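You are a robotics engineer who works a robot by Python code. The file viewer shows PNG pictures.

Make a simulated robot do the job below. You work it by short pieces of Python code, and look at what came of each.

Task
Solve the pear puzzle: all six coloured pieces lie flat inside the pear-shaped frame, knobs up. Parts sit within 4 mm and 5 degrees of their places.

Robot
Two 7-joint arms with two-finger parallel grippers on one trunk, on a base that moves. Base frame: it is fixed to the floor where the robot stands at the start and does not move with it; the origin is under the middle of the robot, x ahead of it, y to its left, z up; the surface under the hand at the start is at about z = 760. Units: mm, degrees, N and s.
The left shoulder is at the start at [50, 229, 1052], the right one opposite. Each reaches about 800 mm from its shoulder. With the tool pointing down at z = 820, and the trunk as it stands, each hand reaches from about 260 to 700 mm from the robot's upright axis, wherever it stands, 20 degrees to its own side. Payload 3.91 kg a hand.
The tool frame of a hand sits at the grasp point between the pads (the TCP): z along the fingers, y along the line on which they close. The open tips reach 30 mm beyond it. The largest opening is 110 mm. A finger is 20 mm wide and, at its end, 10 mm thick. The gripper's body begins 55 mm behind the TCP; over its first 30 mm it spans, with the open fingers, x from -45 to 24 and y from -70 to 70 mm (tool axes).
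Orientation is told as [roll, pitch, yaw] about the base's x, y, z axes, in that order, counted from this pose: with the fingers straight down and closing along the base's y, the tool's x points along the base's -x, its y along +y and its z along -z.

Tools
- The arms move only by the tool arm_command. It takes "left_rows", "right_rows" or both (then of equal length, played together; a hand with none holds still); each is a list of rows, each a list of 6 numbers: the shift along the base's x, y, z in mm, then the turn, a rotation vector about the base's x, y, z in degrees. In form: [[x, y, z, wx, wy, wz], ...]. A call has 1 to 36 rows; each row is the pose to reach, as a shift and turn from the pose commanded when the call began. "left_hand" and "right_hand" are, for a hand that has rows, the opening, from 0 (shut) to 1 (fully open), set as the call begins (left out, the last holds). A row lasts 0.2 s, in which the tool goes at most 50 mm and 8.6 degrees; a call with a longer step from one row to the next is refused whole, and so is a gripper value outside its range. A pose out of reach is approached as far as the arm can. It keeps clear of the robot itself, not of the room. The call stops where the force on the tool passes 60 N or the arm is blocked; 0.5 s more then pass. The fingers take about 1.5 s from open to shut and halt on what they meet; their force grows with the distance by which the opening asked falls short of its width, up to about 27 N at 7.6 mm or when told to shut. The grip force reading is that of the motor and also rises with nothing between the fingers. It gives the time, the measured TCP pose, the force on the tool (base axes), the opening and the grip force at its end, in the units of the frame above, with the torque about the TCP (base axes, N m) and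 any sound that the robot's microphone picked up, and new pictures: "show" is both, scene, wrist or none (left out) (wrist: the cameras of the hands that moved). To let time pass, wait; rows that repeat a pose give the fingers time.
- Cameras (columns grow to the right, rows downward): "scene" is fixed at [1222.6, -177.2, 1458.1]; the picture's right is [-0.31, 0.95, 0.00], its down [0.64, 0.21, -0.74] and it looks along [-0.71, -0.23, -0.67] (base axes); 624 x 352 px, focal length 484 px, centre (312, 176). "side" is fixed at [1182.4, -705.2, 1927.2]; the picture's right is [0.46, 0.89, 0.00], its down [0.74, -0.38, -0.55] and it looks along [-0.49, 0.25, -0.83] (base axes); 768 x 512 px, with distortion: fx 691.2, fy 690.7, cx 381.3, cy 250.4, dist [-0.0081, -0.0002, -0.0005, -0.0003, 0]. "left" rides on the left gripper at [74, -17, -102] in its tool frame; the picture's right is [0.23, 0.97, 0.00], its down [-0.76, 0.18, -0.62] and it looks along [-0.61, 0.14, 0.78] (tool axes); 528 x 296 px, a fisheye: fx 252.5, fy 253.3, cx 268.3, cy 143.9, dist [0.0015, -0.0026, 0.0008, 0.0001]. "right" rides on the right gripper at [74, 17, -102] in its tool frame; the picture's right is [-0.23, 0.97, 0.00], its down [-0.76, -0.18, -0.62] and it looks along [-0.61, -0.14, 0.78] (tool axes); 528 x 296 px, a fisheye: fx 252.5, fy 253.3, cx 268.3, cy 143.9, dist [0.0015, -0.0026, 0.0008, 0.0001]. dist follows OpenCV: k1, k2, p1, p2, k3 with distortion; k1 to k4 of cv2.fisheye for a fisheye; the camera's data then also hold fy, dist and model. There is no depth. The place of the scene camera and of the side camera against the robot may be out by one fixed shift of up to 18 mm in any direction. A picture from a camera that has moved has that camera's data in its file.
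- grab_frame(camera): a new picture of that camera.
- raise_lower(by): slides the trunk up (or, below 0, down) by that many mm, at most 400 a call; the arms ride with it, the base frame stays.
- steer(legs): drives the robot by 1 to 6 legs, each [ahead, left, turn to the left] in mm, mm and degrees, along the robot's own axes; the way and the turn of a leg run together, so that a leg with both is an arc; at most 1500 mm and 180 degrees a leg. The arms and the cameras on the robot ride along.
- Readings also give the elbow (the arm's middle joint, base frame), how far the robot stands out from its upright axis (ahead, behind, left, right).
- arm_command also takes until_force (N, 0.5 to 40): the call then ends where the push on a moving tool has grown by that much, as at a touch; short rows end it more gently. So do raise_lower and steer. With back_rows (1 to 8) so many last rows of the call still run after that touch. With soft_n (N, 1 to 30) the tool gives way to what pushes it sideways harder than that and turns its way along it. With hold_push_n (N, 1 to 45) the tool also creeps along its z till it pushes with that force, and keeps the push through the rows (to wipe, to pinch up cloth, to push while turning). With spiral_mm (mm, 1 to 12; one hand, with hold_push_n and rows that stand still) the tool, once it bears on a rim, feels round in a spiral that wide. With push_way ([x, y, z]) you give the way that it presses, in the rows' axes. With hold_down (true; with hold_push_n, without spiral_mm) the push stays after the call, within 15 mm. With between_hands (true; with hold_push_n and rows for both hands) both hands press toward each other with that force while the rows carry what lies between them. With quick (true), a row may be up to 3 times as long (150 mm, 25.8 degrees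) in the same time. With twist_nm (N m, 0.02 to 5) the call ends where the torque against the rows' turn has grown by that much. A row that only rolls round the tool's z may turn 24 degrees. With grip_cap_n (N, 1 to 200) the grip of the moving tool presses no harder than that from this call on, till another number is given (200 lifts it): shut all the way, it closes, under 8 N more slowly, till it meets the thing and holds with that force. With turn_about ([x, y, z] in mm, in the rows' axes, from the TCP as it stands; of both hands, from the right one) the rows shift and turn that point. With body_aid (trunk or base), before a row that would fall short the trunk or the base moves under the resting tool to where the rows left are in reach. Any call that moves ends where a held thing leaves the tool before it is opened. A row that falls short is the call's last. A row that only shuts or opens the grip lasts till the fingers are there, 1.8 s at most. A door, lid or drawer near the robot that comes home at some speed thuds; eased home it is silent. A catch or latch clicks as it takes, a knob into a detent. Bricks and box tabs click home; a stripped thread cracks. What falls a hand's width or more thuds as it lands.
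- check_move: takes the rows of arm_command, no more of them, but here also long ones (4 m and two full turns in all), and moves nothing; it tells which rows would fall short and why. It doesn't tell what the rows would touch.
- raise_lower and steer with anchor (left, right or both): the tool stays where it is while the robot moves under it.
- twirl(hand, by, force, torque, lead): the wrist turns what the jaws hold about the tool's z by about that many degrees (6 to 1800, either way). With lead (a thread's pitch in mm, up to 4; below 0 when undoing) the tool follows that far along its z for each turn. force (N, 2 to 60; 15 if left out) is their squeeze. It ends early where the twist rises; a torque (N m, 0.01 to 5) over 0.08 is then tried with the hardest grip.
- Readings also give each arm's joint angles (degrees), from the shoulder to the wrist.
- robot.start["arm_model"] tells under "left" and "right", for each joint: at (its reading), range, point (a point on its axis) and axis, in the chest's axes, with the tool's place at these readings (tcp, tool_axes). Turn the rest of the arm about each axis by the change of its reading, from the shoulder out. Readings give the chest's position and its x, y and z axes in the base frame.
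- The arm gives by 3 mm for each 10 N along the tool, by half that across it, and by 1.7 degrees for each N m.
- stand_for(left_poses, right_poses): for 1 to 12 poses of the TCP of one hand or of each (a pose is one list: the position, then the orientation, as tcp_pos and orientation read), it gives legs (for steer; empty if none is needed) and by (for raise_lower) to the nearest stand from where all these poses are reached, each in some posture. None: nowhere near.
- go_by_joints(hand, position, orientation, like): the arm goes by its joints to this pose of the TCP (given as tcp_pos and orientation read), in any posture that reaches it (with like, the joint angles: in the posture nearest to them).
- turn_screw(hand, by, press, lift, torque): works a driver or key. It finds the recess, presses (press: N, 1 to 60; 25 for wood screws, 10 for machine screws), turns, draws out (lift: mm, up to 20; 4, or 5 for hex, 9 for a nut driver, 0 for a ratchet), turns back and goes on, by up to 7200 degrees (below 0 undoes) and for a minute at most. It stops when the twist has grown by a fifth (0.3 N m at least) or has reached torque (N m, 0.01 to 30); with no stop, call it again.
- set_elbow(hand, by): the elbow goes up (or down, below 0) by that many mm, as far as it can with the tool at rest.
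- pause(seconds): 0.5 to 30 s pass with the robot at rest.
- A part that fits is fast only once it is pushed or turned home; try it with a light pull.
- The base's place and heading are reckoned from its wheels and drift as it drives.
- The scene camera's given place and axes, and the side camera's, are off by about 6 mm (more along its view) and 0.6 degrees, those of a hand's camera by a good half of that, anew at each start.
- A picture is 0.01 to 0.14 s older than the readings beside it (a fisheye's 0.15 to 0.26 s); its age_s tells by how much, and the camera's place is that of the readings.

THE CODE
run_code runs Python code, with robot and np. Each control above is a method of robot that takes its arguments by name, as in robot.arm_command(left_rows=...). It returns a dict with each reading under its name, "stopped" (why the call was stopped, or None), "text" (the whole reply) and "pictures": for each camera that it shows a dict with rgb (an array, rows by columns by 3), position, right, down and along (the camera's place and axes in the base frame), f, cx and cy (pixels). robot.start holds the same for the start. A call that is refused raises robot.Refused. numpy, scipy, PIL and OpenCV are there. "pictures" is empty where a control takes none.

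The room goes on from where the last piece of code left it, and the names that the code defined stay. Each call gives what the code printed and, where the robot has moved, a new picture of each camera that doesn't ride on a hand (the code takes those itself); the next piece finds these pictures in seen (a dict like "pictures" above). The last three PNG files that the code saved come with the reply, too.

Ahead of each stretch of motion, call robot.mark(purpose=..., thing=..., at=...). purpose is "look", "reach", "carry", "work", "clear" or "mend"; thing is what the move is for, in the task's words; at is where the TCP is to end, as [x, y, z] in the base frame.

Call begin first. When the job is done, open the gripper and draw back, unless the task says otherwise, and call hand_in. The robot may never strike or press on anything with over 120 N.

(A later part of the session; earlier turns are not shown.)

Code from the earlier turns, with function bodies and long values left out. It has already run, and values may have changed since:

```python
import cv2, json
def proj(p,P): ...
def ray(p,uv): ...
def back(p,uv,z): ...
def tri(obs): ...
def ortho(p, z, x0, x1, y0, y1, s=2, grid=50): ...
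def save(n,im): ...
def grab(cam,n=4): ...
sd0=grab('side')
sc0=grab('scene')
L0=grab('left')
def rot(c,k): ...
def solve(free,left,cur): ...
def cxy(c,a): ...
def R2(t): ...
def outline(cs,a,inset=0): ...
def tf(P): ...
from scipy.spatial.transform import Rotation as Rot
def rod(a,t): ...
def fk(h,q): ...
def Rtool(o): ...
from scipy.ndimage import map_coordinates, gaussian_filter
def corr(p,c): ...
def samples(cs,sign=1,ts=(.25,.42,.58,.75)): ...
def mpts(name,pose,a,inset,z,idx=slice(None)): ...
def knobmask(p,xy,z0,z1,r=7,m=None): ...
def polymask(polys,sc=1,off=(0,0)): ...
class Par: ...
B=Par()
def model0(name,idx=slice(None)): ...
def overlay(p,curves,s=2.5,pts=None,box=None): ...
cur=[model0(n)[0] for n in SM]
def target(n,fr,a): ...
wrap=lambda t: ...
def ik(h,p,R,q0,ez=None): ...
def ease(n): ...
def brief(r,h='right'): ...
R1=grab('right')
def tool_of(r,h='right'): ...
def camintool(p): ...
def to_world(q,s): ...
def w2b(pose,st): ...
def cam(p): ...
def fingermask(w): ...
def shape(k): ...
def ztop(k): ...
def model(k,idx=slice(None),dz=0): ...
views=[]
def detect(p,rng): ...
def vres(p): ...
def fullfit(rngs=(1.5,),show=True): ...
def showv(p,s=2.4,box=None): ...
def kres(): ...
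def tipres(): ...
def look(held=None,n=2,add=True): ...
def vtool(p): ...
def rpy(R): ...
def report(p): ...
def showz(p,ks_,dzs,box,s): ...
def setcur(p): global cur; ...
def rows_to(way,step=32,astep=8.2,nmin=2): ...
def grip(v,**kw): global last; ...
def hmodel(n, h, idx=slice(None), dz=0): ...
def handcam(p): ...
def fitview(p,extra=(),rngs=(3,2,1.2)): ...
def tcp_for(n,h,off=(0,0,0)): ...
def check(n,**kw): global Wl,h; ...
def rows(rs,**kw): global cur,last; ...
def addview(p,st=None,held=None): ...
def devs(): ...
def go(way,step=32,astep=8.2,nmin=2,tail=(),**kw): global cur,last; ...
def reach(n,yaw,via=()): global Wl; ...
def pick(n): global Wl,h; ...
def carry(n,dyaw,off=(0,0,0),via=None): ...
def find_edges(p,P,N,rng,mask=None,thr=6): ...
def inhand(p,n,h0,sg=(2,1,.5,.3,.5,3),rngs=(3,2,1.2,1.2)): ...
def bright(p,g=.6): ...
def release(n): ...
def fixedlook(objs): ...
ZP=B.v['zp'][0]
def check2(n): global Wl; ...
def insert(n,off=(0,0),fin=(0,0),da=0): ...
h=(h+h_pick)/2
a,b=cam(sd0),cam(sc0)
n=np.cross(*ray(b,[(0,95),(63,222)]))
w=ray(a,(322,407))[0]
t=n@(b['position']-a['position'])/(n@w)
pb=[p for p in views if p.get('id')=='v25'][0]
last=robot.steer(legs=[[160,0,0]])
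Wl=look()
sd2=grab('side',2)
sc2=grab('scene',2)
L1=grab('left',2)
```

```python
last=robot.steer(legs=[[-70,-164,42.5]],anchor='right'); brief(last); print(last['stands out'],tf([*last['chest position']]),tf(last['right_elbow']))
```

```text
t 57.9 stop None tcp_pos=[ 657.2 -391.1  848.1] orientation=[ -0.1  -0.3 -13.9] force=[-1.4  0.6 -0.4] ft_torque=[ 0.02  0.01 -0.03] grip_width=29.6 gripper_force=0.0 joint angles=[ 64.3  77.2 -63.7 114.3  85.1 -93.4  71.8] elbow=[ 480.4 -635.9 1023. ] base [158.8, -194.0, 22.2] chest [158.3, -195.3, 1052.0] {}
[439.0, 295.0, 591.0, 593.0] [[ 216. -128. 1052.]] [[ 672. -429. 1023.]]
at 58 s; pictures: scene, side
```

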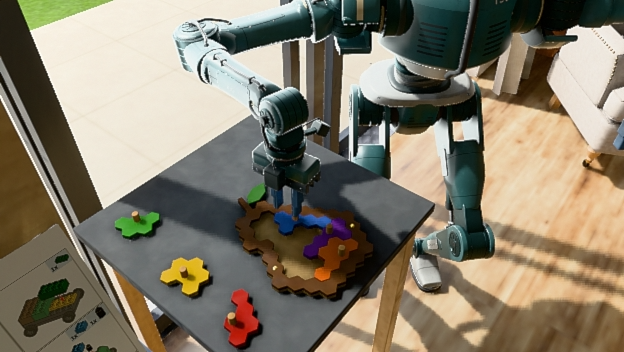

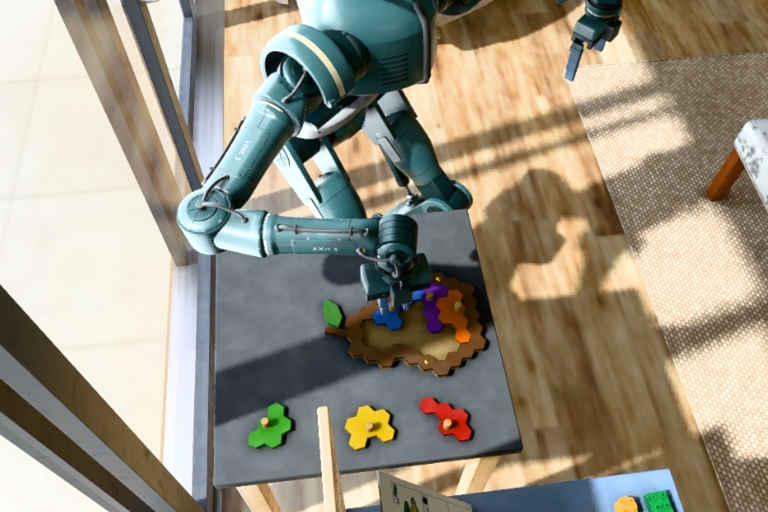

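```python
ST='C'; B.add('C',B.v['B'],[10,10,1.5])
Wl=look(); save('b.png',showv(Wl,2.4))
def coarse(p,st):
    best=None; s0=B.v[st].copy()
    for dx in range(-12,13,2):
        for dy in range(-12,13,2):
            B.v[st]=s0+[dx,dy,0]; q=cam(p); sc_=0
            for k in('blue_in','purple_in','fout'):
                P,N=model(k); uv=proj(q,P); H,W=p['mask'].shape; ok=(uv[:,0]>2)&(uv[:,0]<W-3)&(uv[:,1]>2)&(uv[:,1]<H-3); uv=uv[ok]
                sc_+=map_coordinates(GR,[uv[:,1],uv[:,0]],order=1).sum()
            if best is None or sc_>best[0]: best=(sc_,B.v[st].copy())
    B.v[st]=best[1]; print(best)
F=Wl['rgb'].astype(float); GR=np.sqrt((gaussian_filter(F,(1.2,1.2,0),order=(1,0,0))**2+gaussian_filter(F,(1.2,1.2,0),order=(0,1,0))**2).sum(2))*(Wl['mask']==0)
coarse(Wl,'C'); fitview(Wl,['C']); print(B.v['C'],setcur(Wl))
save('a.png',showv(Wl,2.4))
sh=np.array(last['chest position'])+np.array(last['chest axes']).T@[50,-229,0]
def chk(pts): return robot.check_move(right_rows=[[*map(float,np.array(p[:3])-cur[:3]),0,0,float(p[3]-cur[3])] for p in pts])['text']
seq=[]
for n,y in(('yellow',-50),('green',60),('red',-35)):
    k=w2b(B.v[n],ST); T=w2b(target(n,B.v['frame'],28),ST); dy=wrap(T[2]-k[2]); print(n,k,T,dy,np.linalg.norm(k[:2]-sh[:2]),np.linalg.norm(T[:2]-sh[:2]))
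    seq+=[(*k[:2],848,y),(*k[:2],803,y),(*k[:2],848,y),(*((k+T)[:2]/2),848,y+dy/2),(*T[:2],848,y+dy),(*T[:2],808,y+dy),(*T[:2],848,y+dy)]
print(chk(seq))
```

```text
(np.float64(4181.311579171079), array([ 0.53, -3.74, -0.11]))
view 164 0.13 [1.   0.78 0.64 0.07 0.09 0.1 ]
v30 vis [ 656.83 -390.63  849.24] [ -0.13  -0.34 -13.8 ] read [ 657.2 -391.1  848.1] [-0.1, -0.3, -13.9] camder [ 656.72 -390.68  850.32] fk [ 656.56 -390.91  848.35] [-0.01 -0.71  0.87  0.08 -0.04 -0.03]
[ 1.8  -4.25  0.08] [ 656.83 -390.63  849.24  -13.8 ]
yellow [ 818.18 -525.02   48.27] [ 727.06 -341.06  219.11] 170.8465503203031 544.2721001984955 438.2285121206176
green [ 730.39 -677.41    1.91] [ 666.32 -421.7   279.11] -82.79313551800618 525.6900238939627 376.43140673748314
red [ 875.4  -406.31   40.93] [ 679.18 -348.74  159.11] 118.1789951825831 584.3013968039849 389.8025368012903
every row is in reach
at 58 s; pictures: scene, side, b.png, a.png
```

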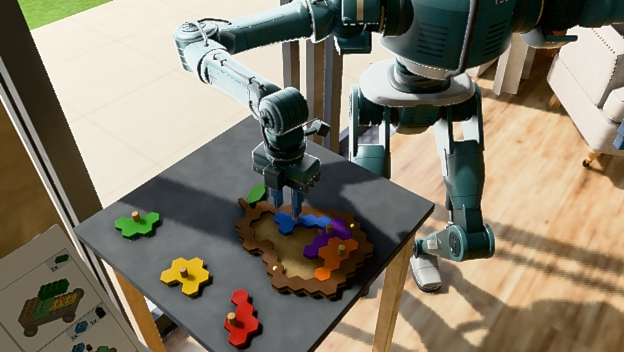

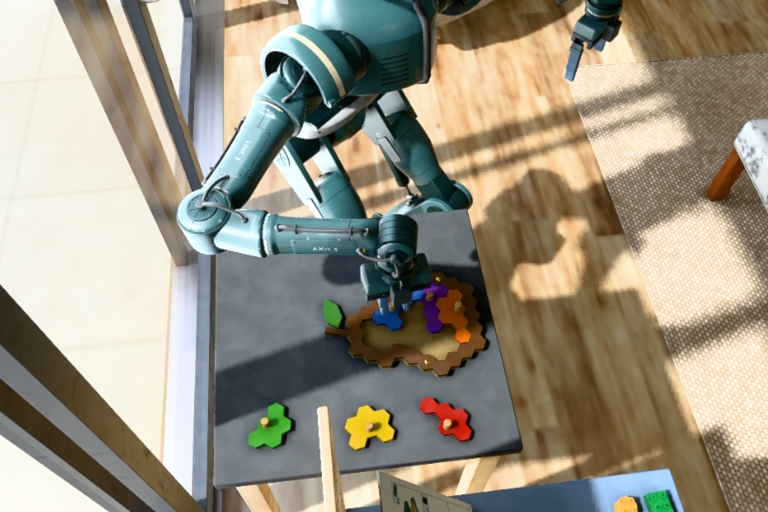

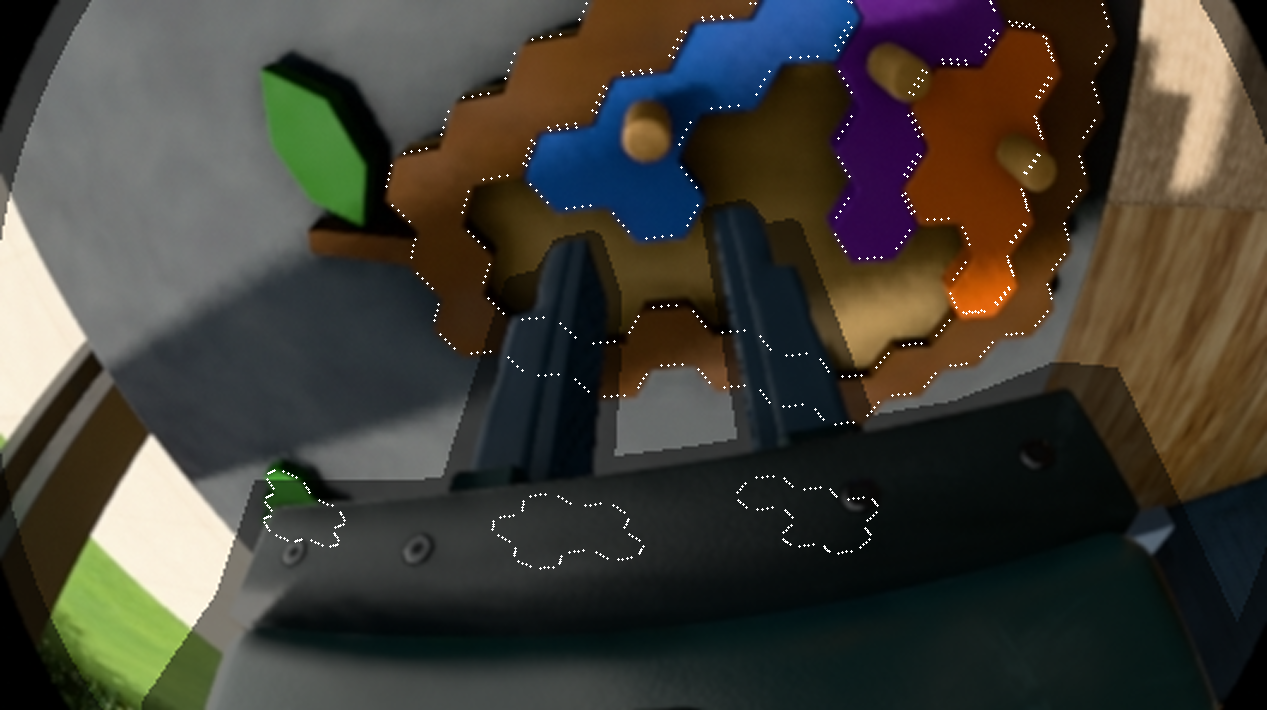

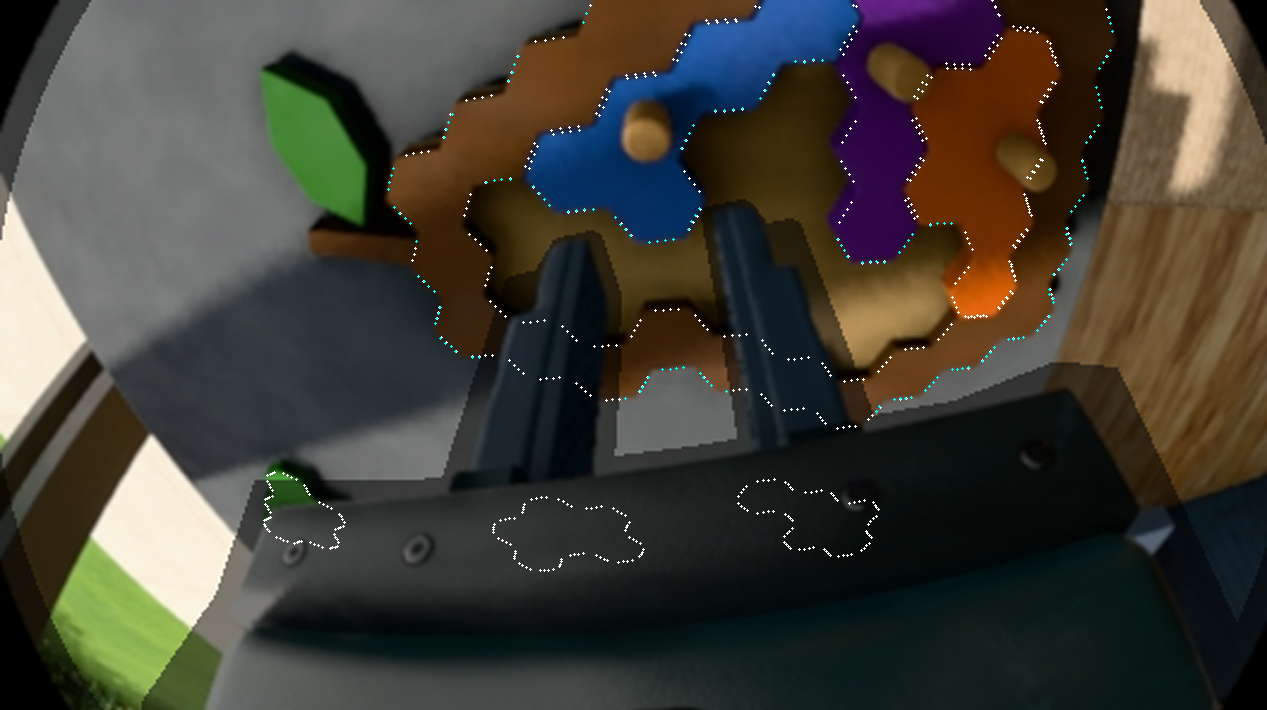

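```python
def go(way,step=32,astep=8.2,nmin=2,tail=(),**kw):
    global last,cur,LEVEL
    end=np.array(way[-1],float); way=[np.array(w,float) for w in way]
    if tail: way[-1][2]+=tail[0]
    rs=rows_to(way,step,astep,nmin); b=list(rs[-1]); n=len(rs)
    for t in tail[1:]: rs.append([b[0],b[1],b[2]-tail[0]+t,0,0,b[5]])
    if LEVEL is not None:
        for i,r_ in enumerate(rs): r_[3:]=map(float,(Rot.from_euler('z',r_[5],degrees=True)*Rot.from_rotvec(LEVEL*min(1,(i+1)/n))).as_rotvec(degrees=True))
    last=robot.arm_command(right_rows=rs,**kw); brief(last); cur=end; LEVEL=None; return last
o=last['right_orientation']; LEVEL=Rot.from_matrix(Rtool([0,0,o[2]])@Rtool(o).T).as_rotvec()*.7
reach('yellow',-45)
```

```text
t 60.2 stop None tcp_pos=[ 817.1 -524.9  825.2] orientation=[ -0.1  -0.2 -45. ] force=[0.5 1.  0.1] ft_torque=[ 0.01 -0.02  0.01] grip_width=29.6 gripper_force=0.0 joint angles=[ 67.2  65.  -60.8  61.5  77.4 -92.8  61. ] elbow=[ 524.1 -589.3 1005.4] base [158.8, -194.0, 22.2] chest [158.3, -195.4, 1052.0] {}
view 61 0.06 [0.26 0.32 0.22 0.1  0.07 0.05]
v31 vis [ 815.8  -525.98  826.27] [ -0.16  -0.37 -45.04] read [ 817.1 -524.9  825.2] [-0.1, -0.2, -45.0] camder [ 816.33 -525.52  824.39] fk [ 817.55 -525.65  824.05] [-0.61  0.86 -1.41 -0.02 -0.01  0.04]
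[ 815.8  -525.98  826.27  -45.04] [ 818.18 -525.02   48.27]
at 60 s; pictures: scene, side, a.png
```

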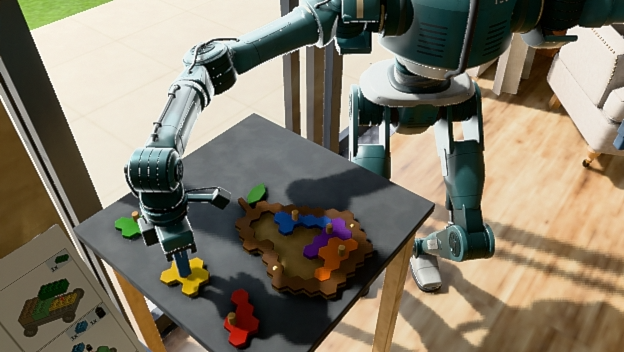

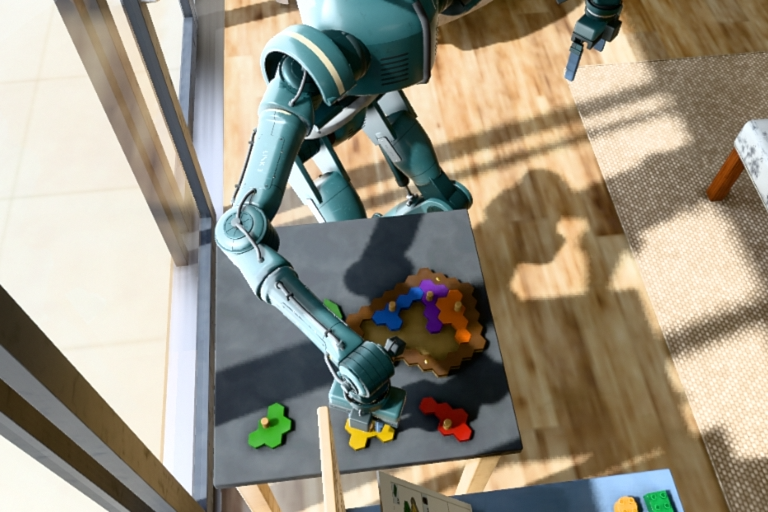

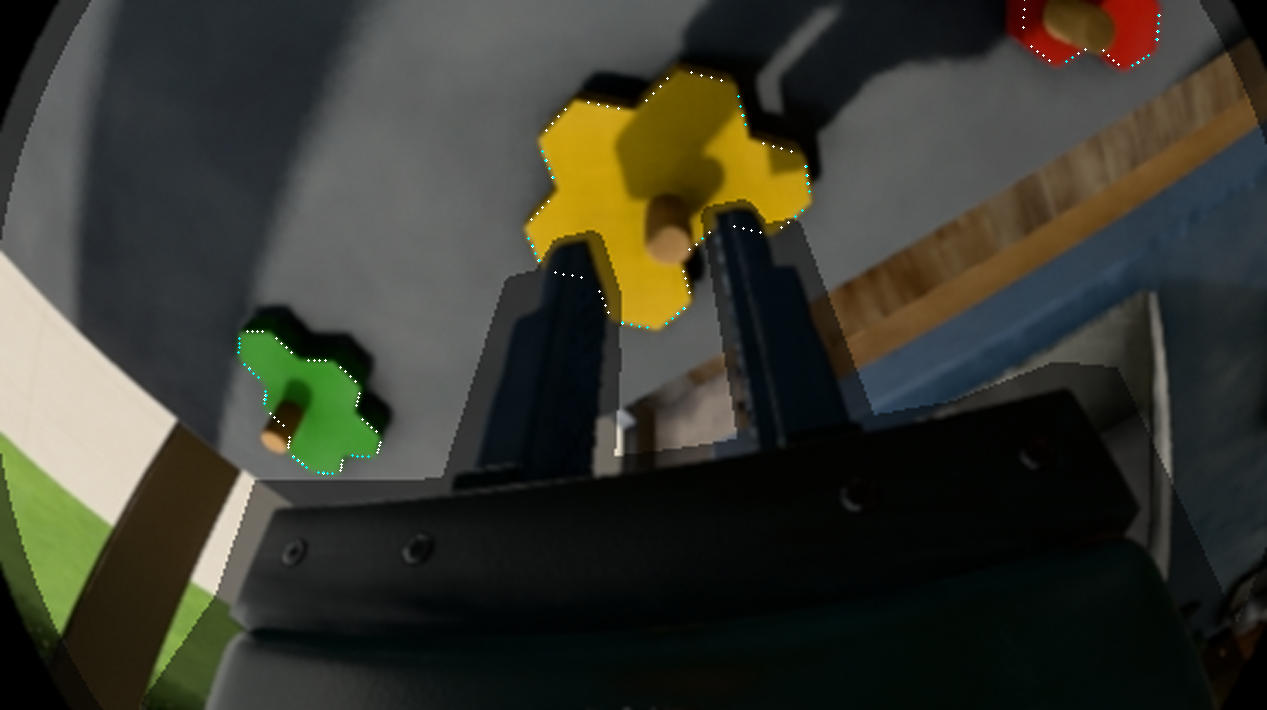

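```python
fullfit(show=False); devs(); ZP=B.v['zp'][0]; print(ZP,B.v['dzi'],B.v['right'],B.v['C'],setcur(Wl),w2b(B.v['yellow'],ST))
```

```text
orange dev [-0.08  0.24  0.12] [0.54 0.58 0.19]
purple dev [-0.02  0.17  0.52] [0.53 0.56 0.29]
blue dev [-0.31  0.56  0.17] [0.53 0.54 0.16]
769.8199397242657 [6.07] [-2.06 -1.54  0.92 -0.15 -0.42 -0.05] [ 1.26 -4.28  0.05] [ 816.32 -525.87  826.22  -45.01] [ 818.83 -525.01   48.27]
at 60 s; pictures: none, as the robot has not moved
```

```python
cur[2]-=1.0
pick('yellow'); h_pick=h.copy(); print('z by piece',ZP-h[2],cur[2]); cur[2]=ZP-h[2]
carry('yellow',171)
save('a.png',overlay(bright(handcam(Wl),.75),[hmodel('yellow',h)[0]],3,Wl['hobs'])); save('c.png',showv(Wl,2.6))
```

```text
t 61.5 stop None tcp_pos=[ 820.4 -524.8  802. ] orientation=[ -0.1  -0.2 -45. ] force=[ 0.2  0.  -0.2] ft_torque=[-0.01  0.05 -0.01] grip_width=29.6 gripper_force=0.1 joint angles=[ 65.   63.8 -60.9  59.8  77.2 -90.   60.5] elbow=[ 524.3 -584.6  997.3] base [158.8, -194.0, 22.2] chest [158.3, -195.5, 1052.0] {}
t 62.0 stop None tcp_pos=[ 820.4 -524.9  802. ] orientation=[ -0.1  -0.2 -45. ] force=[-0.5 -1.  -1.4] ft_torque=[ 0.04 -0.04  0.04] grip_width=11.5 gripper_force=27.0 joint angles=[ 65.   63.8 -60.9  59.8  77.2 -90.   60.4] elbow=[ 524.3 -584.6  997.3] base [158.8, -194.0, 22.2] chest [158.3, -195.4, 1052.0] {}
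inhand yellow [ -0.66  -0.29 -33.21   0.04   0.12  93.24] [0.18 0.09 0.27 0.25 0.25 0.18] 44 0.16
z by piece 803.0349031416459 802.8199397242657
to [ 726.96 -340.68] 125.88715753014407
t 68.9 stop None tcp_pos=[ 728.6 -341.4  818.6] orientation=[ -0.2  -0.1 125.7] force=[-0.5 -0.6  0. ] ft_torque=[-0.02  0.01 -0.01] grip_width=11.5 gripper_force=27.3 joint angles=[ 68.2  61.2 -68.6  95.1  79.9 -92.7 -71.7] elbow=[ 535.7 -572.8  998.5] base [158.8, -194.0, 22.2] chest [158.3, -195.4, 1052.4] {}
inhand yellow [ -0.93   0.09 -33.04   0.06   0.49  93.33] [0.15 0.09 0.22 0.25 0.4  0.18] 39 0.14
view 102 0.14 [0.27 0.26 0.14 0.08 0.07 0.05]
v32 vis [ 727.83 -340.95  821.63] [ -0.25  -0.13 125.76] read [ 728.6 -341.4  818.6] [-0.2, -0.1, 125.7] camder [ 727.41 -340.03  820.59] fk [ 728.64 -340.5   819.57] [-0.05 -0.23 -1.44 -0.04  0.05  0.07]
cur [ 727.83 -340.95  821.63  125.76] ERR to go [-0.71  0.71] 0.03 top over rim 14.77
at 69 s; pictures: scene, side, b.png, a.png, c.png
```

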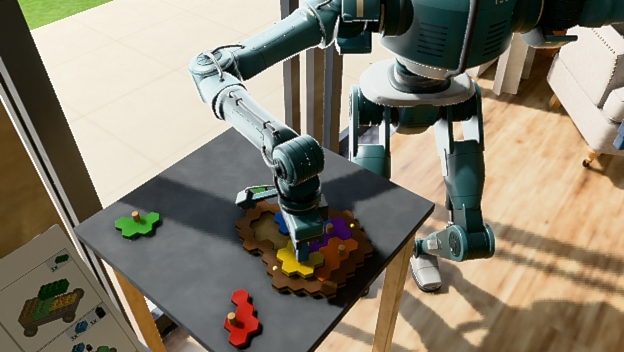

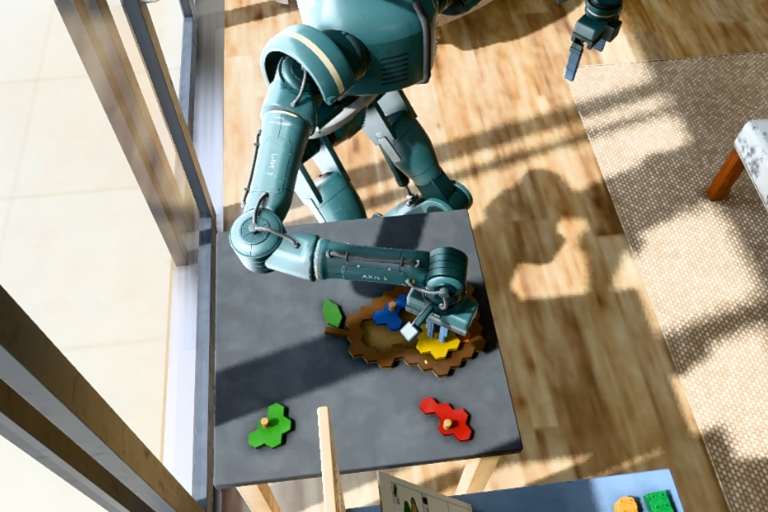

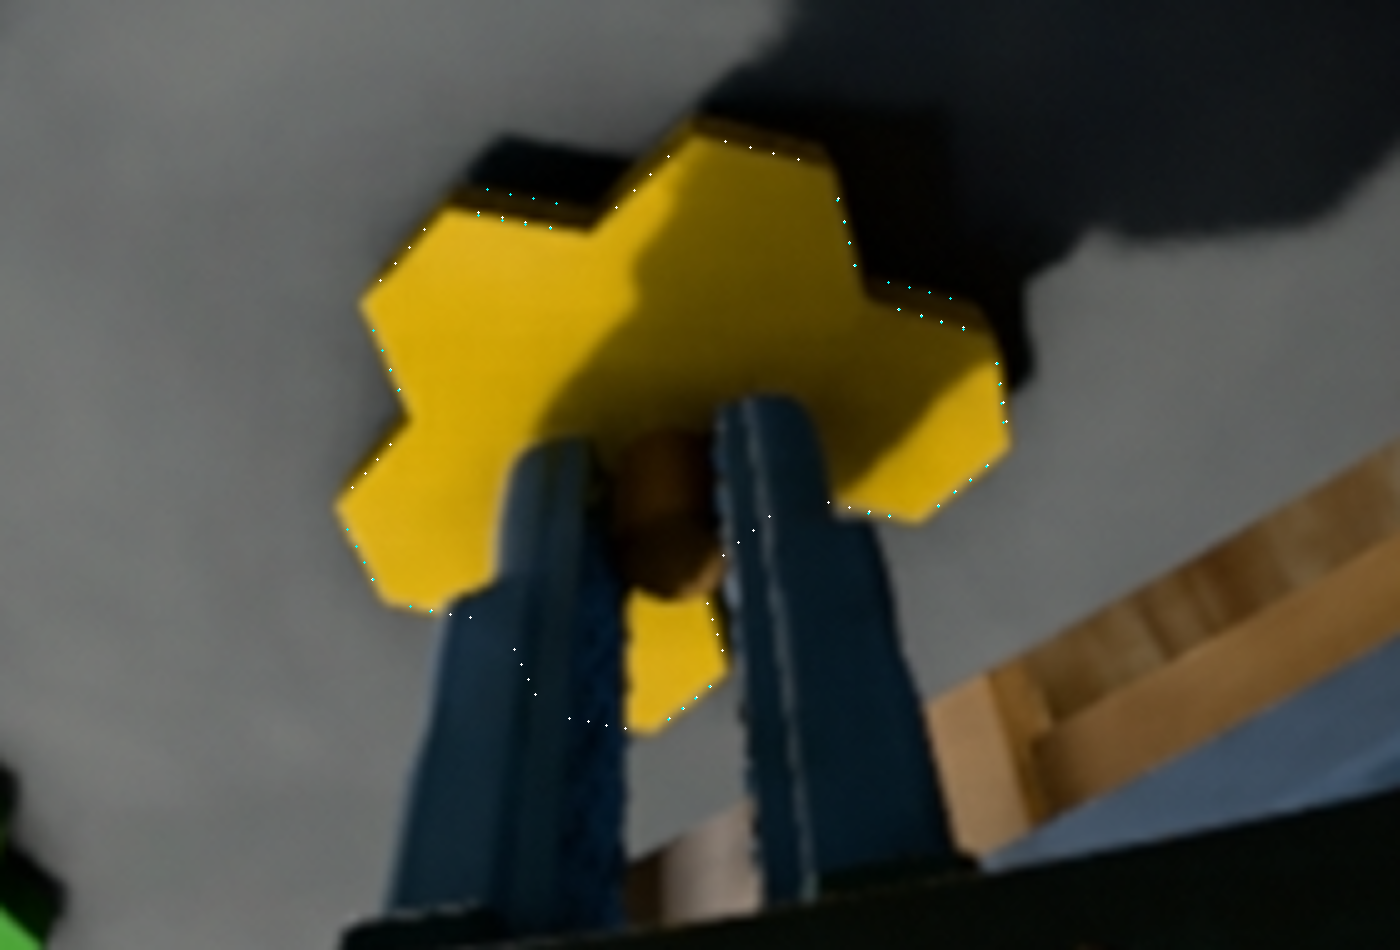

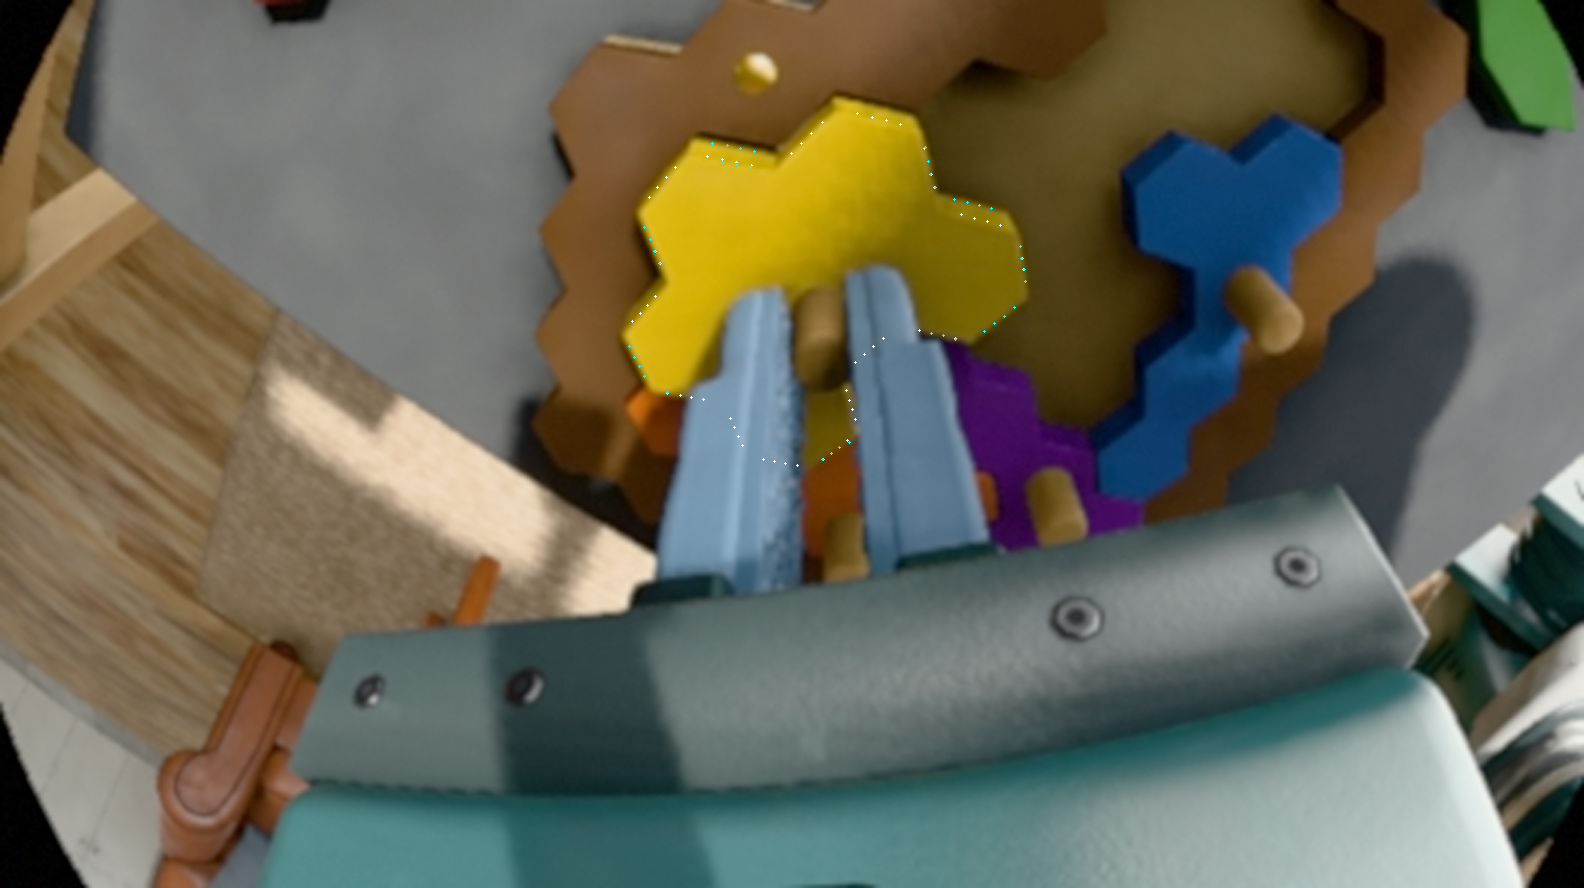

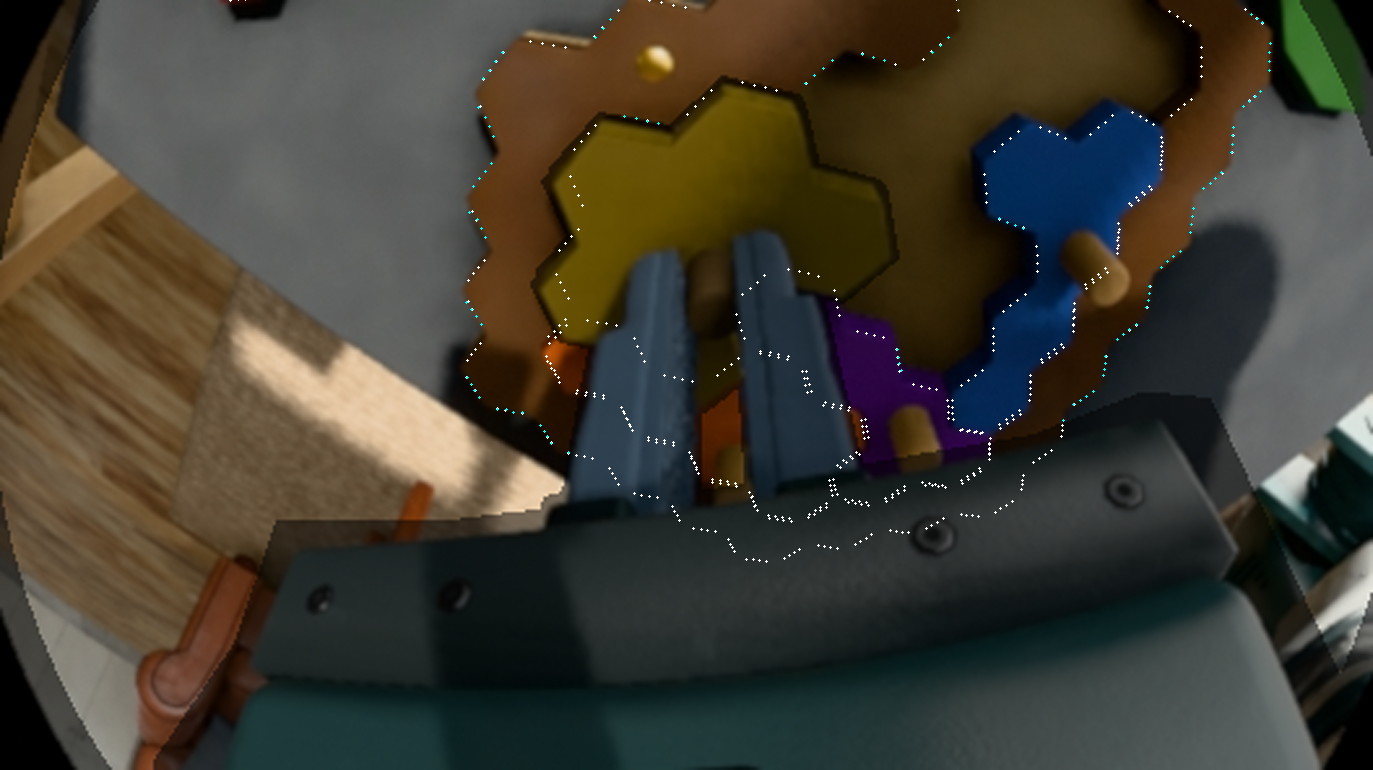

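```python
def tcp_for(n,h,off=(0,0,0)):
    T=w2b(target(n,B.v['frame'],B.v['a'][0])+np.array(off),ST); yaw=cur[3]+wrap(T[2]-h[5]-cur[3]); o=last['right_orientation']
    return T[:2]-(Rot.from_euler('xyz',[o[0],o[1],yaw],degrees=True).as_matrix()@h[:3])[:2],yaw
h=(h+h_pick)/2
r=insert('yellow',R2(150)[:,0]*.25,(0,0))
```

```text
corr [-0.85  0.38] 0.0778483521183091 depth 12.612678676257106
t 70.9 stop None tcp_pos=[ 728.  -339.7  807.8] orientation=[ -0.2  -0.1 125.7] force=[ 0.3 -1.3  1.5] ft_torque=[0.01 0.06 0.01] grip_width=11.5 gripper_force=27.5 joint angles=[ 67.   60.9 -69.   94.9  79.2 -91.3 -71.6] elbow=[ 536.8 -569.6  994.4] base [158.8, -194.0, 22.2] chest [158.1, -195.4, 1052.4] {}
inhand yellow [ -0.88   0.1  -33.11   0.06   0.75  93.41] [0.15 0.09 0.2  0.25 0.35 0.18] 39 0.16
view 96 0.11 [0.25 0.25 0.14 0.08 0.07 0.05]
v33 vis [ 727.16 -339.8   809.56] [ -0.23  -0.18 125.78] read [ 728.  -339.7  807.8] [-0.2, -0.1, 125.7] camder [ 726.81 -338.43  810.49] fk [ 727.66 -338.87  808.23] [ 0.13 -1.86 -0.16  0.04  0.02  0.07]
cur [ 727.16 -339.8   809.56  125.78] ERR to go [-0.18 -0.78] 0.07 over seat 0.55
at 71 s; pictures: scene, side, a.png
```

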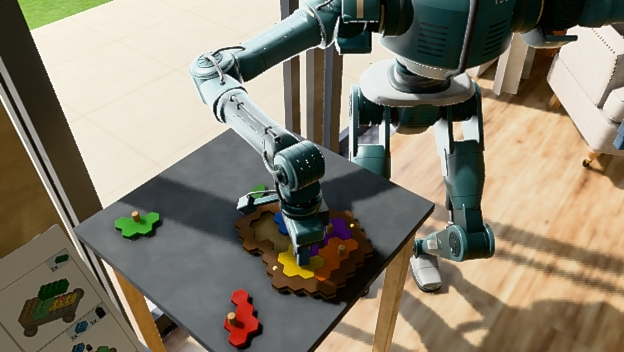

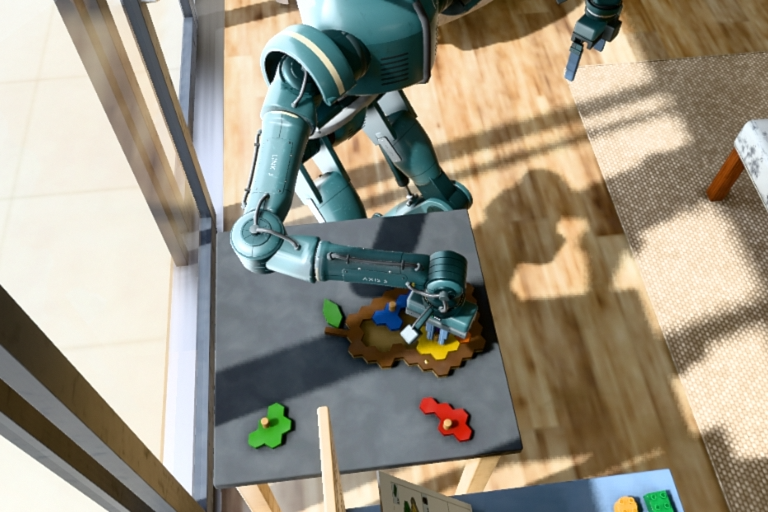

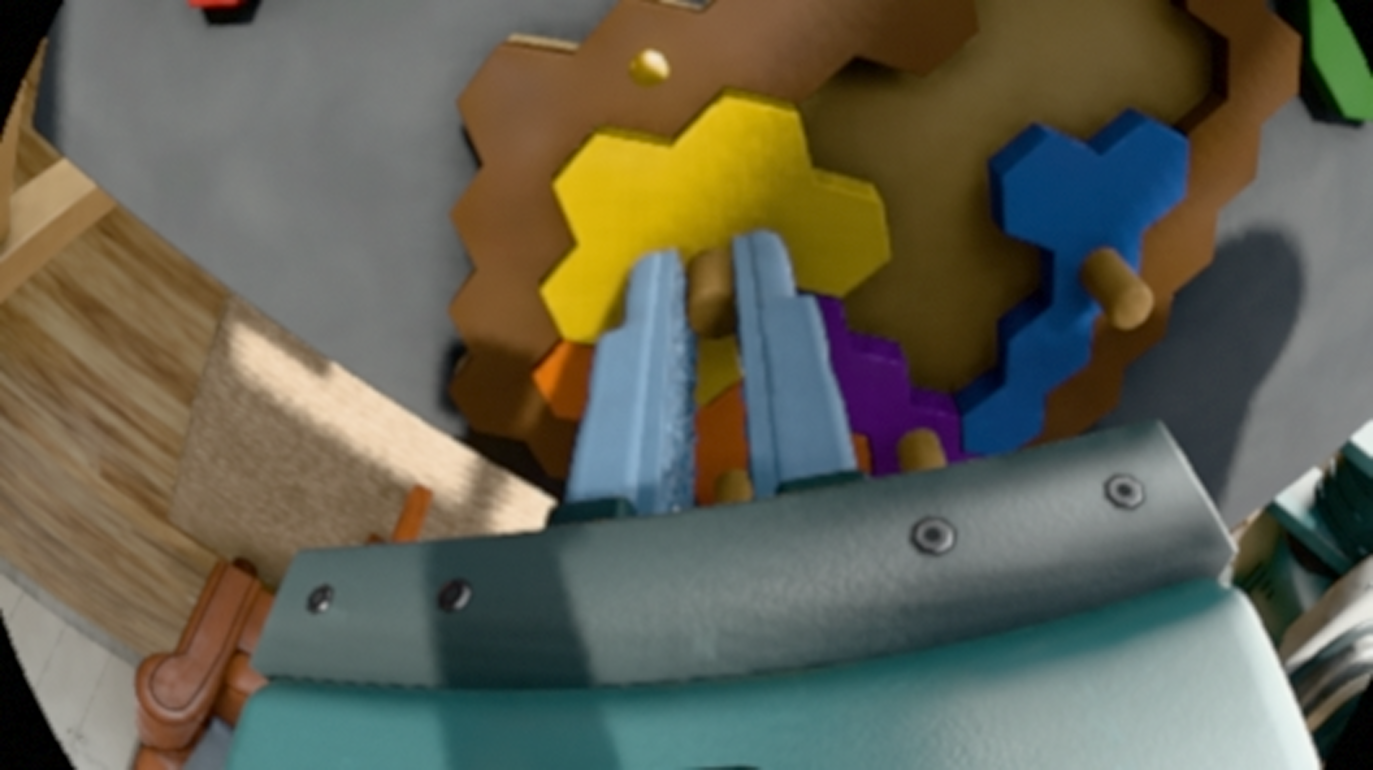

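```python
release('yellow'); cur[2]-=.6; reach('green',118)
ps=fixedlook(['orange_in','purple_in','blue_in','yellow_in']); print(tf(last['right_elbow']))
```

```text
t 71.7 stop None tcp_pos=[ 728.4 -340.4  804.9] orientation=[ -0.2  -0.2 126.2] force=[0.1 0.  0.5] ft_torque=[0.02 0.02 0.  ] grip_width=29.6 gripper_force=0.1 joint angles=[ 66.8  61.1 -69.1  95.1  79.1 -91.1 -72.1] elbow=[ 536.6 -571.8  993.3] base [158.8, -194.0, 22.2] chest [158.3, -195.4, 1052.4] {}
t 75.1 stop None tcp_pos=[ 731.5 -677.7  824.5] orientation=[ -0.1  -0.3 118.4] force=[ 0.3 -1.   0.1] ft_torque=[-0.03 -0.02  0.  ] grip_width=29.6 gripper_force=0.1 joint angles=[  58.1   88.4  -64.4   67.7   91.8  -84.  -117.1] elbow=[ 435.2 -662.1 1045.3] base [158.8, -194.0, 22.2] chest [158.3, -195.4, 1052.4] {}
view 26 0.12 [0.35 0.38 0.66 0.11 0.11 0.11]
v34 vis [ 731.22 -677.52  825.92] [ -0.01  -0.27 118.46] read [ 731.5 -677.7  824.5] [-0.1, -0.3, 118.4] camder [ 731.96 -676.87  825.52] fk [ 732.2  -676.88  824.03] [ 0.67  0.02 -0.58  0.02  0.02  0.  ]
[ 731.22 -677.52  825.92  118.46] [ 731.09 -677.47    1.95]
[[ 639. -469. 1045.]]
at 75 s; pictures: scene, side, a.png
```

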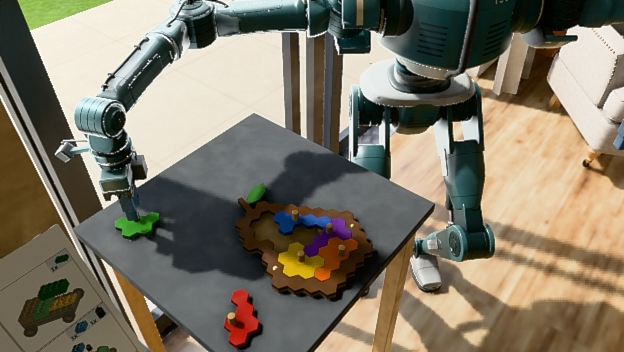

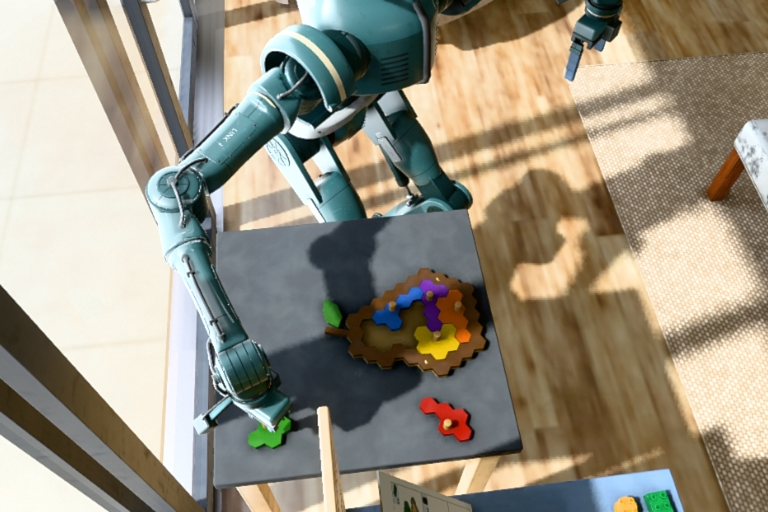

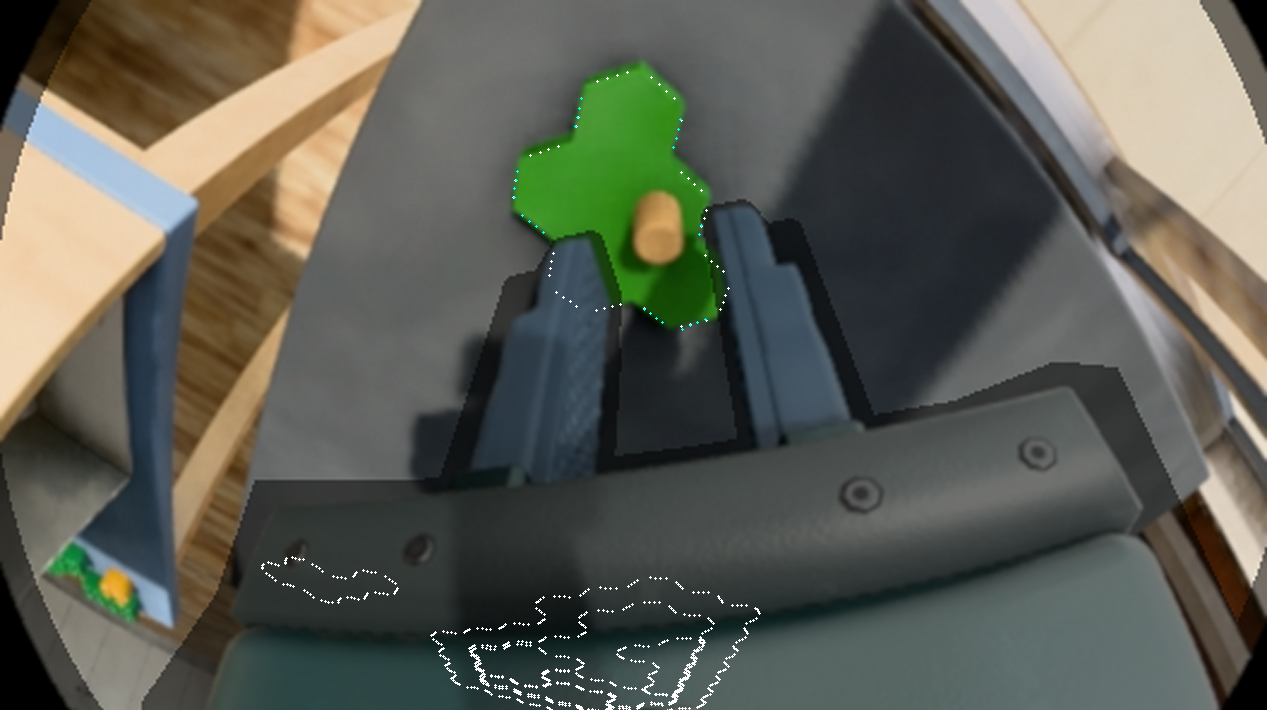

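```python
views[:]=[p for p in views if p.get('id') not in('v9','v11','v24','v27','v28')]
def fullfit(rngs=(1.5,)):
    keys=[k for k in B.v if k[0]!='v']+[p['id'] for p in views if 'id' in p]
    for rng in rngs:
        for p in views: detect(p,rng)
        B.solve(keys,lambda:np.concatenate([vres(p) for p in views]+[kres()*.5,tipres()*.5]))
fullfit(); devs(); ZP=B.v['zp'][0]; print(ZP,B.v['dzi'],B.v['right'],B.v['C'],setcur(Wl),w2b(B.v['green'],ST))
```

```text
orange dev [-0.11  0.28  0.07] [0.49 0.51 0.19]
purple dev [-0.17  0.24  0.39] [0.48 0.5  0.28]
blue dev [-0.42  0.48  0.13] [0.48 0.48 0.17]
yellow dev [-0.01  0.41  0.18] [0.57 0.57 0.7 ]
770.1370132802932 [6.14] [-2.2  -1.63  0.47 -0.17 -0.4  -0.05] [ 1.39 -5.    0.01] [ 731.25 -676.86  826.13  118.46] [ 731.23 -676.92    1.98]
at 75 s; pictures: none, as the robot has not moved
```

```python
k=w2b(B.v['green'],ST); T=w2b(target('green',B.v['frame'],28),ST); kr=w2b(B.v['red'],ST)
t=chk([(*k[:2],803,118),(*k[:2],848,118),(*T[:2],848,35),(*T[:2],808,35),(*T[:2],848,35),(*kr[:2],848,-20),(*kr[:2],803,-20)]); print(t)
assert 'every' in t
cur[2]-=.7
pick('green'); h_pick=h.copy(); print('z by piece',ZP-h[2],cur[2]); cur[2]=ZP-h[2]
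carry('green',-83)
save('a.png',overlay(bright(handcam(Wl),.75),[hmodel('green',h)[0]],3,Wl['hobs'])); save('c.png',showv(Wl,2.6))
```

```text
every row is in reach
t 76.4 stop None tcp_pos=[ 731.4 -677.2  802.4] orientation=[ -0.1  -0.3 118.4] force=[-0.5  0.1  0.4] ft_torque=[ 0.   -0.02  0.02] grip_width=29.6 gripper_force=0.0 joint angles=[  55.7   87.7  -66.    67.2   93.   -80.1 -117.2] elbow=[ 434.7 -663.8 1042.7] base [158.8, -194.0, 22.2] chest [158.3, -195.4, 1052.4] {}
t 77.2 stop None tcp_pos=[ 731.4 -677.2  802.4] orientation=[  0.   -0.2 118.3] force=[0.9 0.5 0.9] ft_torque=[-0.03  0.01 -0.01] grip_width=11.5 gripper_force=27.8 joint angles=[  55.7   87.7  -66.    67.2   93.   -80.1 -117.2] elbow=[ 434.7 -663.8 1042.7] base [158.8, -194.0, 22.2] chest [158.3, -195.4, 1052.4] {}
inhand green [  -1.4     0.    -31.77   -0.      0.01 -116.51] [0.33 0.22 0.61 0.29 0.27 0.22] 29 0.12
z by piece 801.9050105417261 803.1370132802932
to [ 667.83 -420.3 ] 35.67689738559599
t 81.3 stop None tcp_pos=[ 668.3 -420.9  819.1] orientation=[ 0.   0.1 35.5] force=[-0.9  0.6 -0.7] ft_torque=[0.04 0.   0.03] grip_width=11.5 gripper_force=27.0 joint angles=[ 58.5  79.9 -63.8 110.3  83.4 -87.3  16.1] elbow=[ 465.  -642.7 1025.1] base [158.8, -194.0, 22.2] chest [158.1, -195.5, 1055.4] {}
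inhand green [  -1.81   -0.36  -31.41   -0.11    0.42 -116.75] [0.21 0.15 0.32 0.29 0.42 0.21] 27 0.15
view 94 0.13 [0.24 0.3  0.14 0.1  0.07 0.06]
v35 vis [ 667.84 -419.83  820.34] [-0.05  0.05 35.44] read [ 668.3 -420.9  819.1] [0.0, 0.1, 35.5] camder [ 668.47 -419.37  819.77] fk [ 668.29 -420.57  818.52] [-0.04 -0.36 -0.92  0.02 -0.02 -0.01]
cur [ 667.84 -419.83  820.34   35.44] ERR to go [0.24 0.17] 0.48 top over rim 14.79
at 81 s; pictures: scene, side, b.png, a.png, c.png
```

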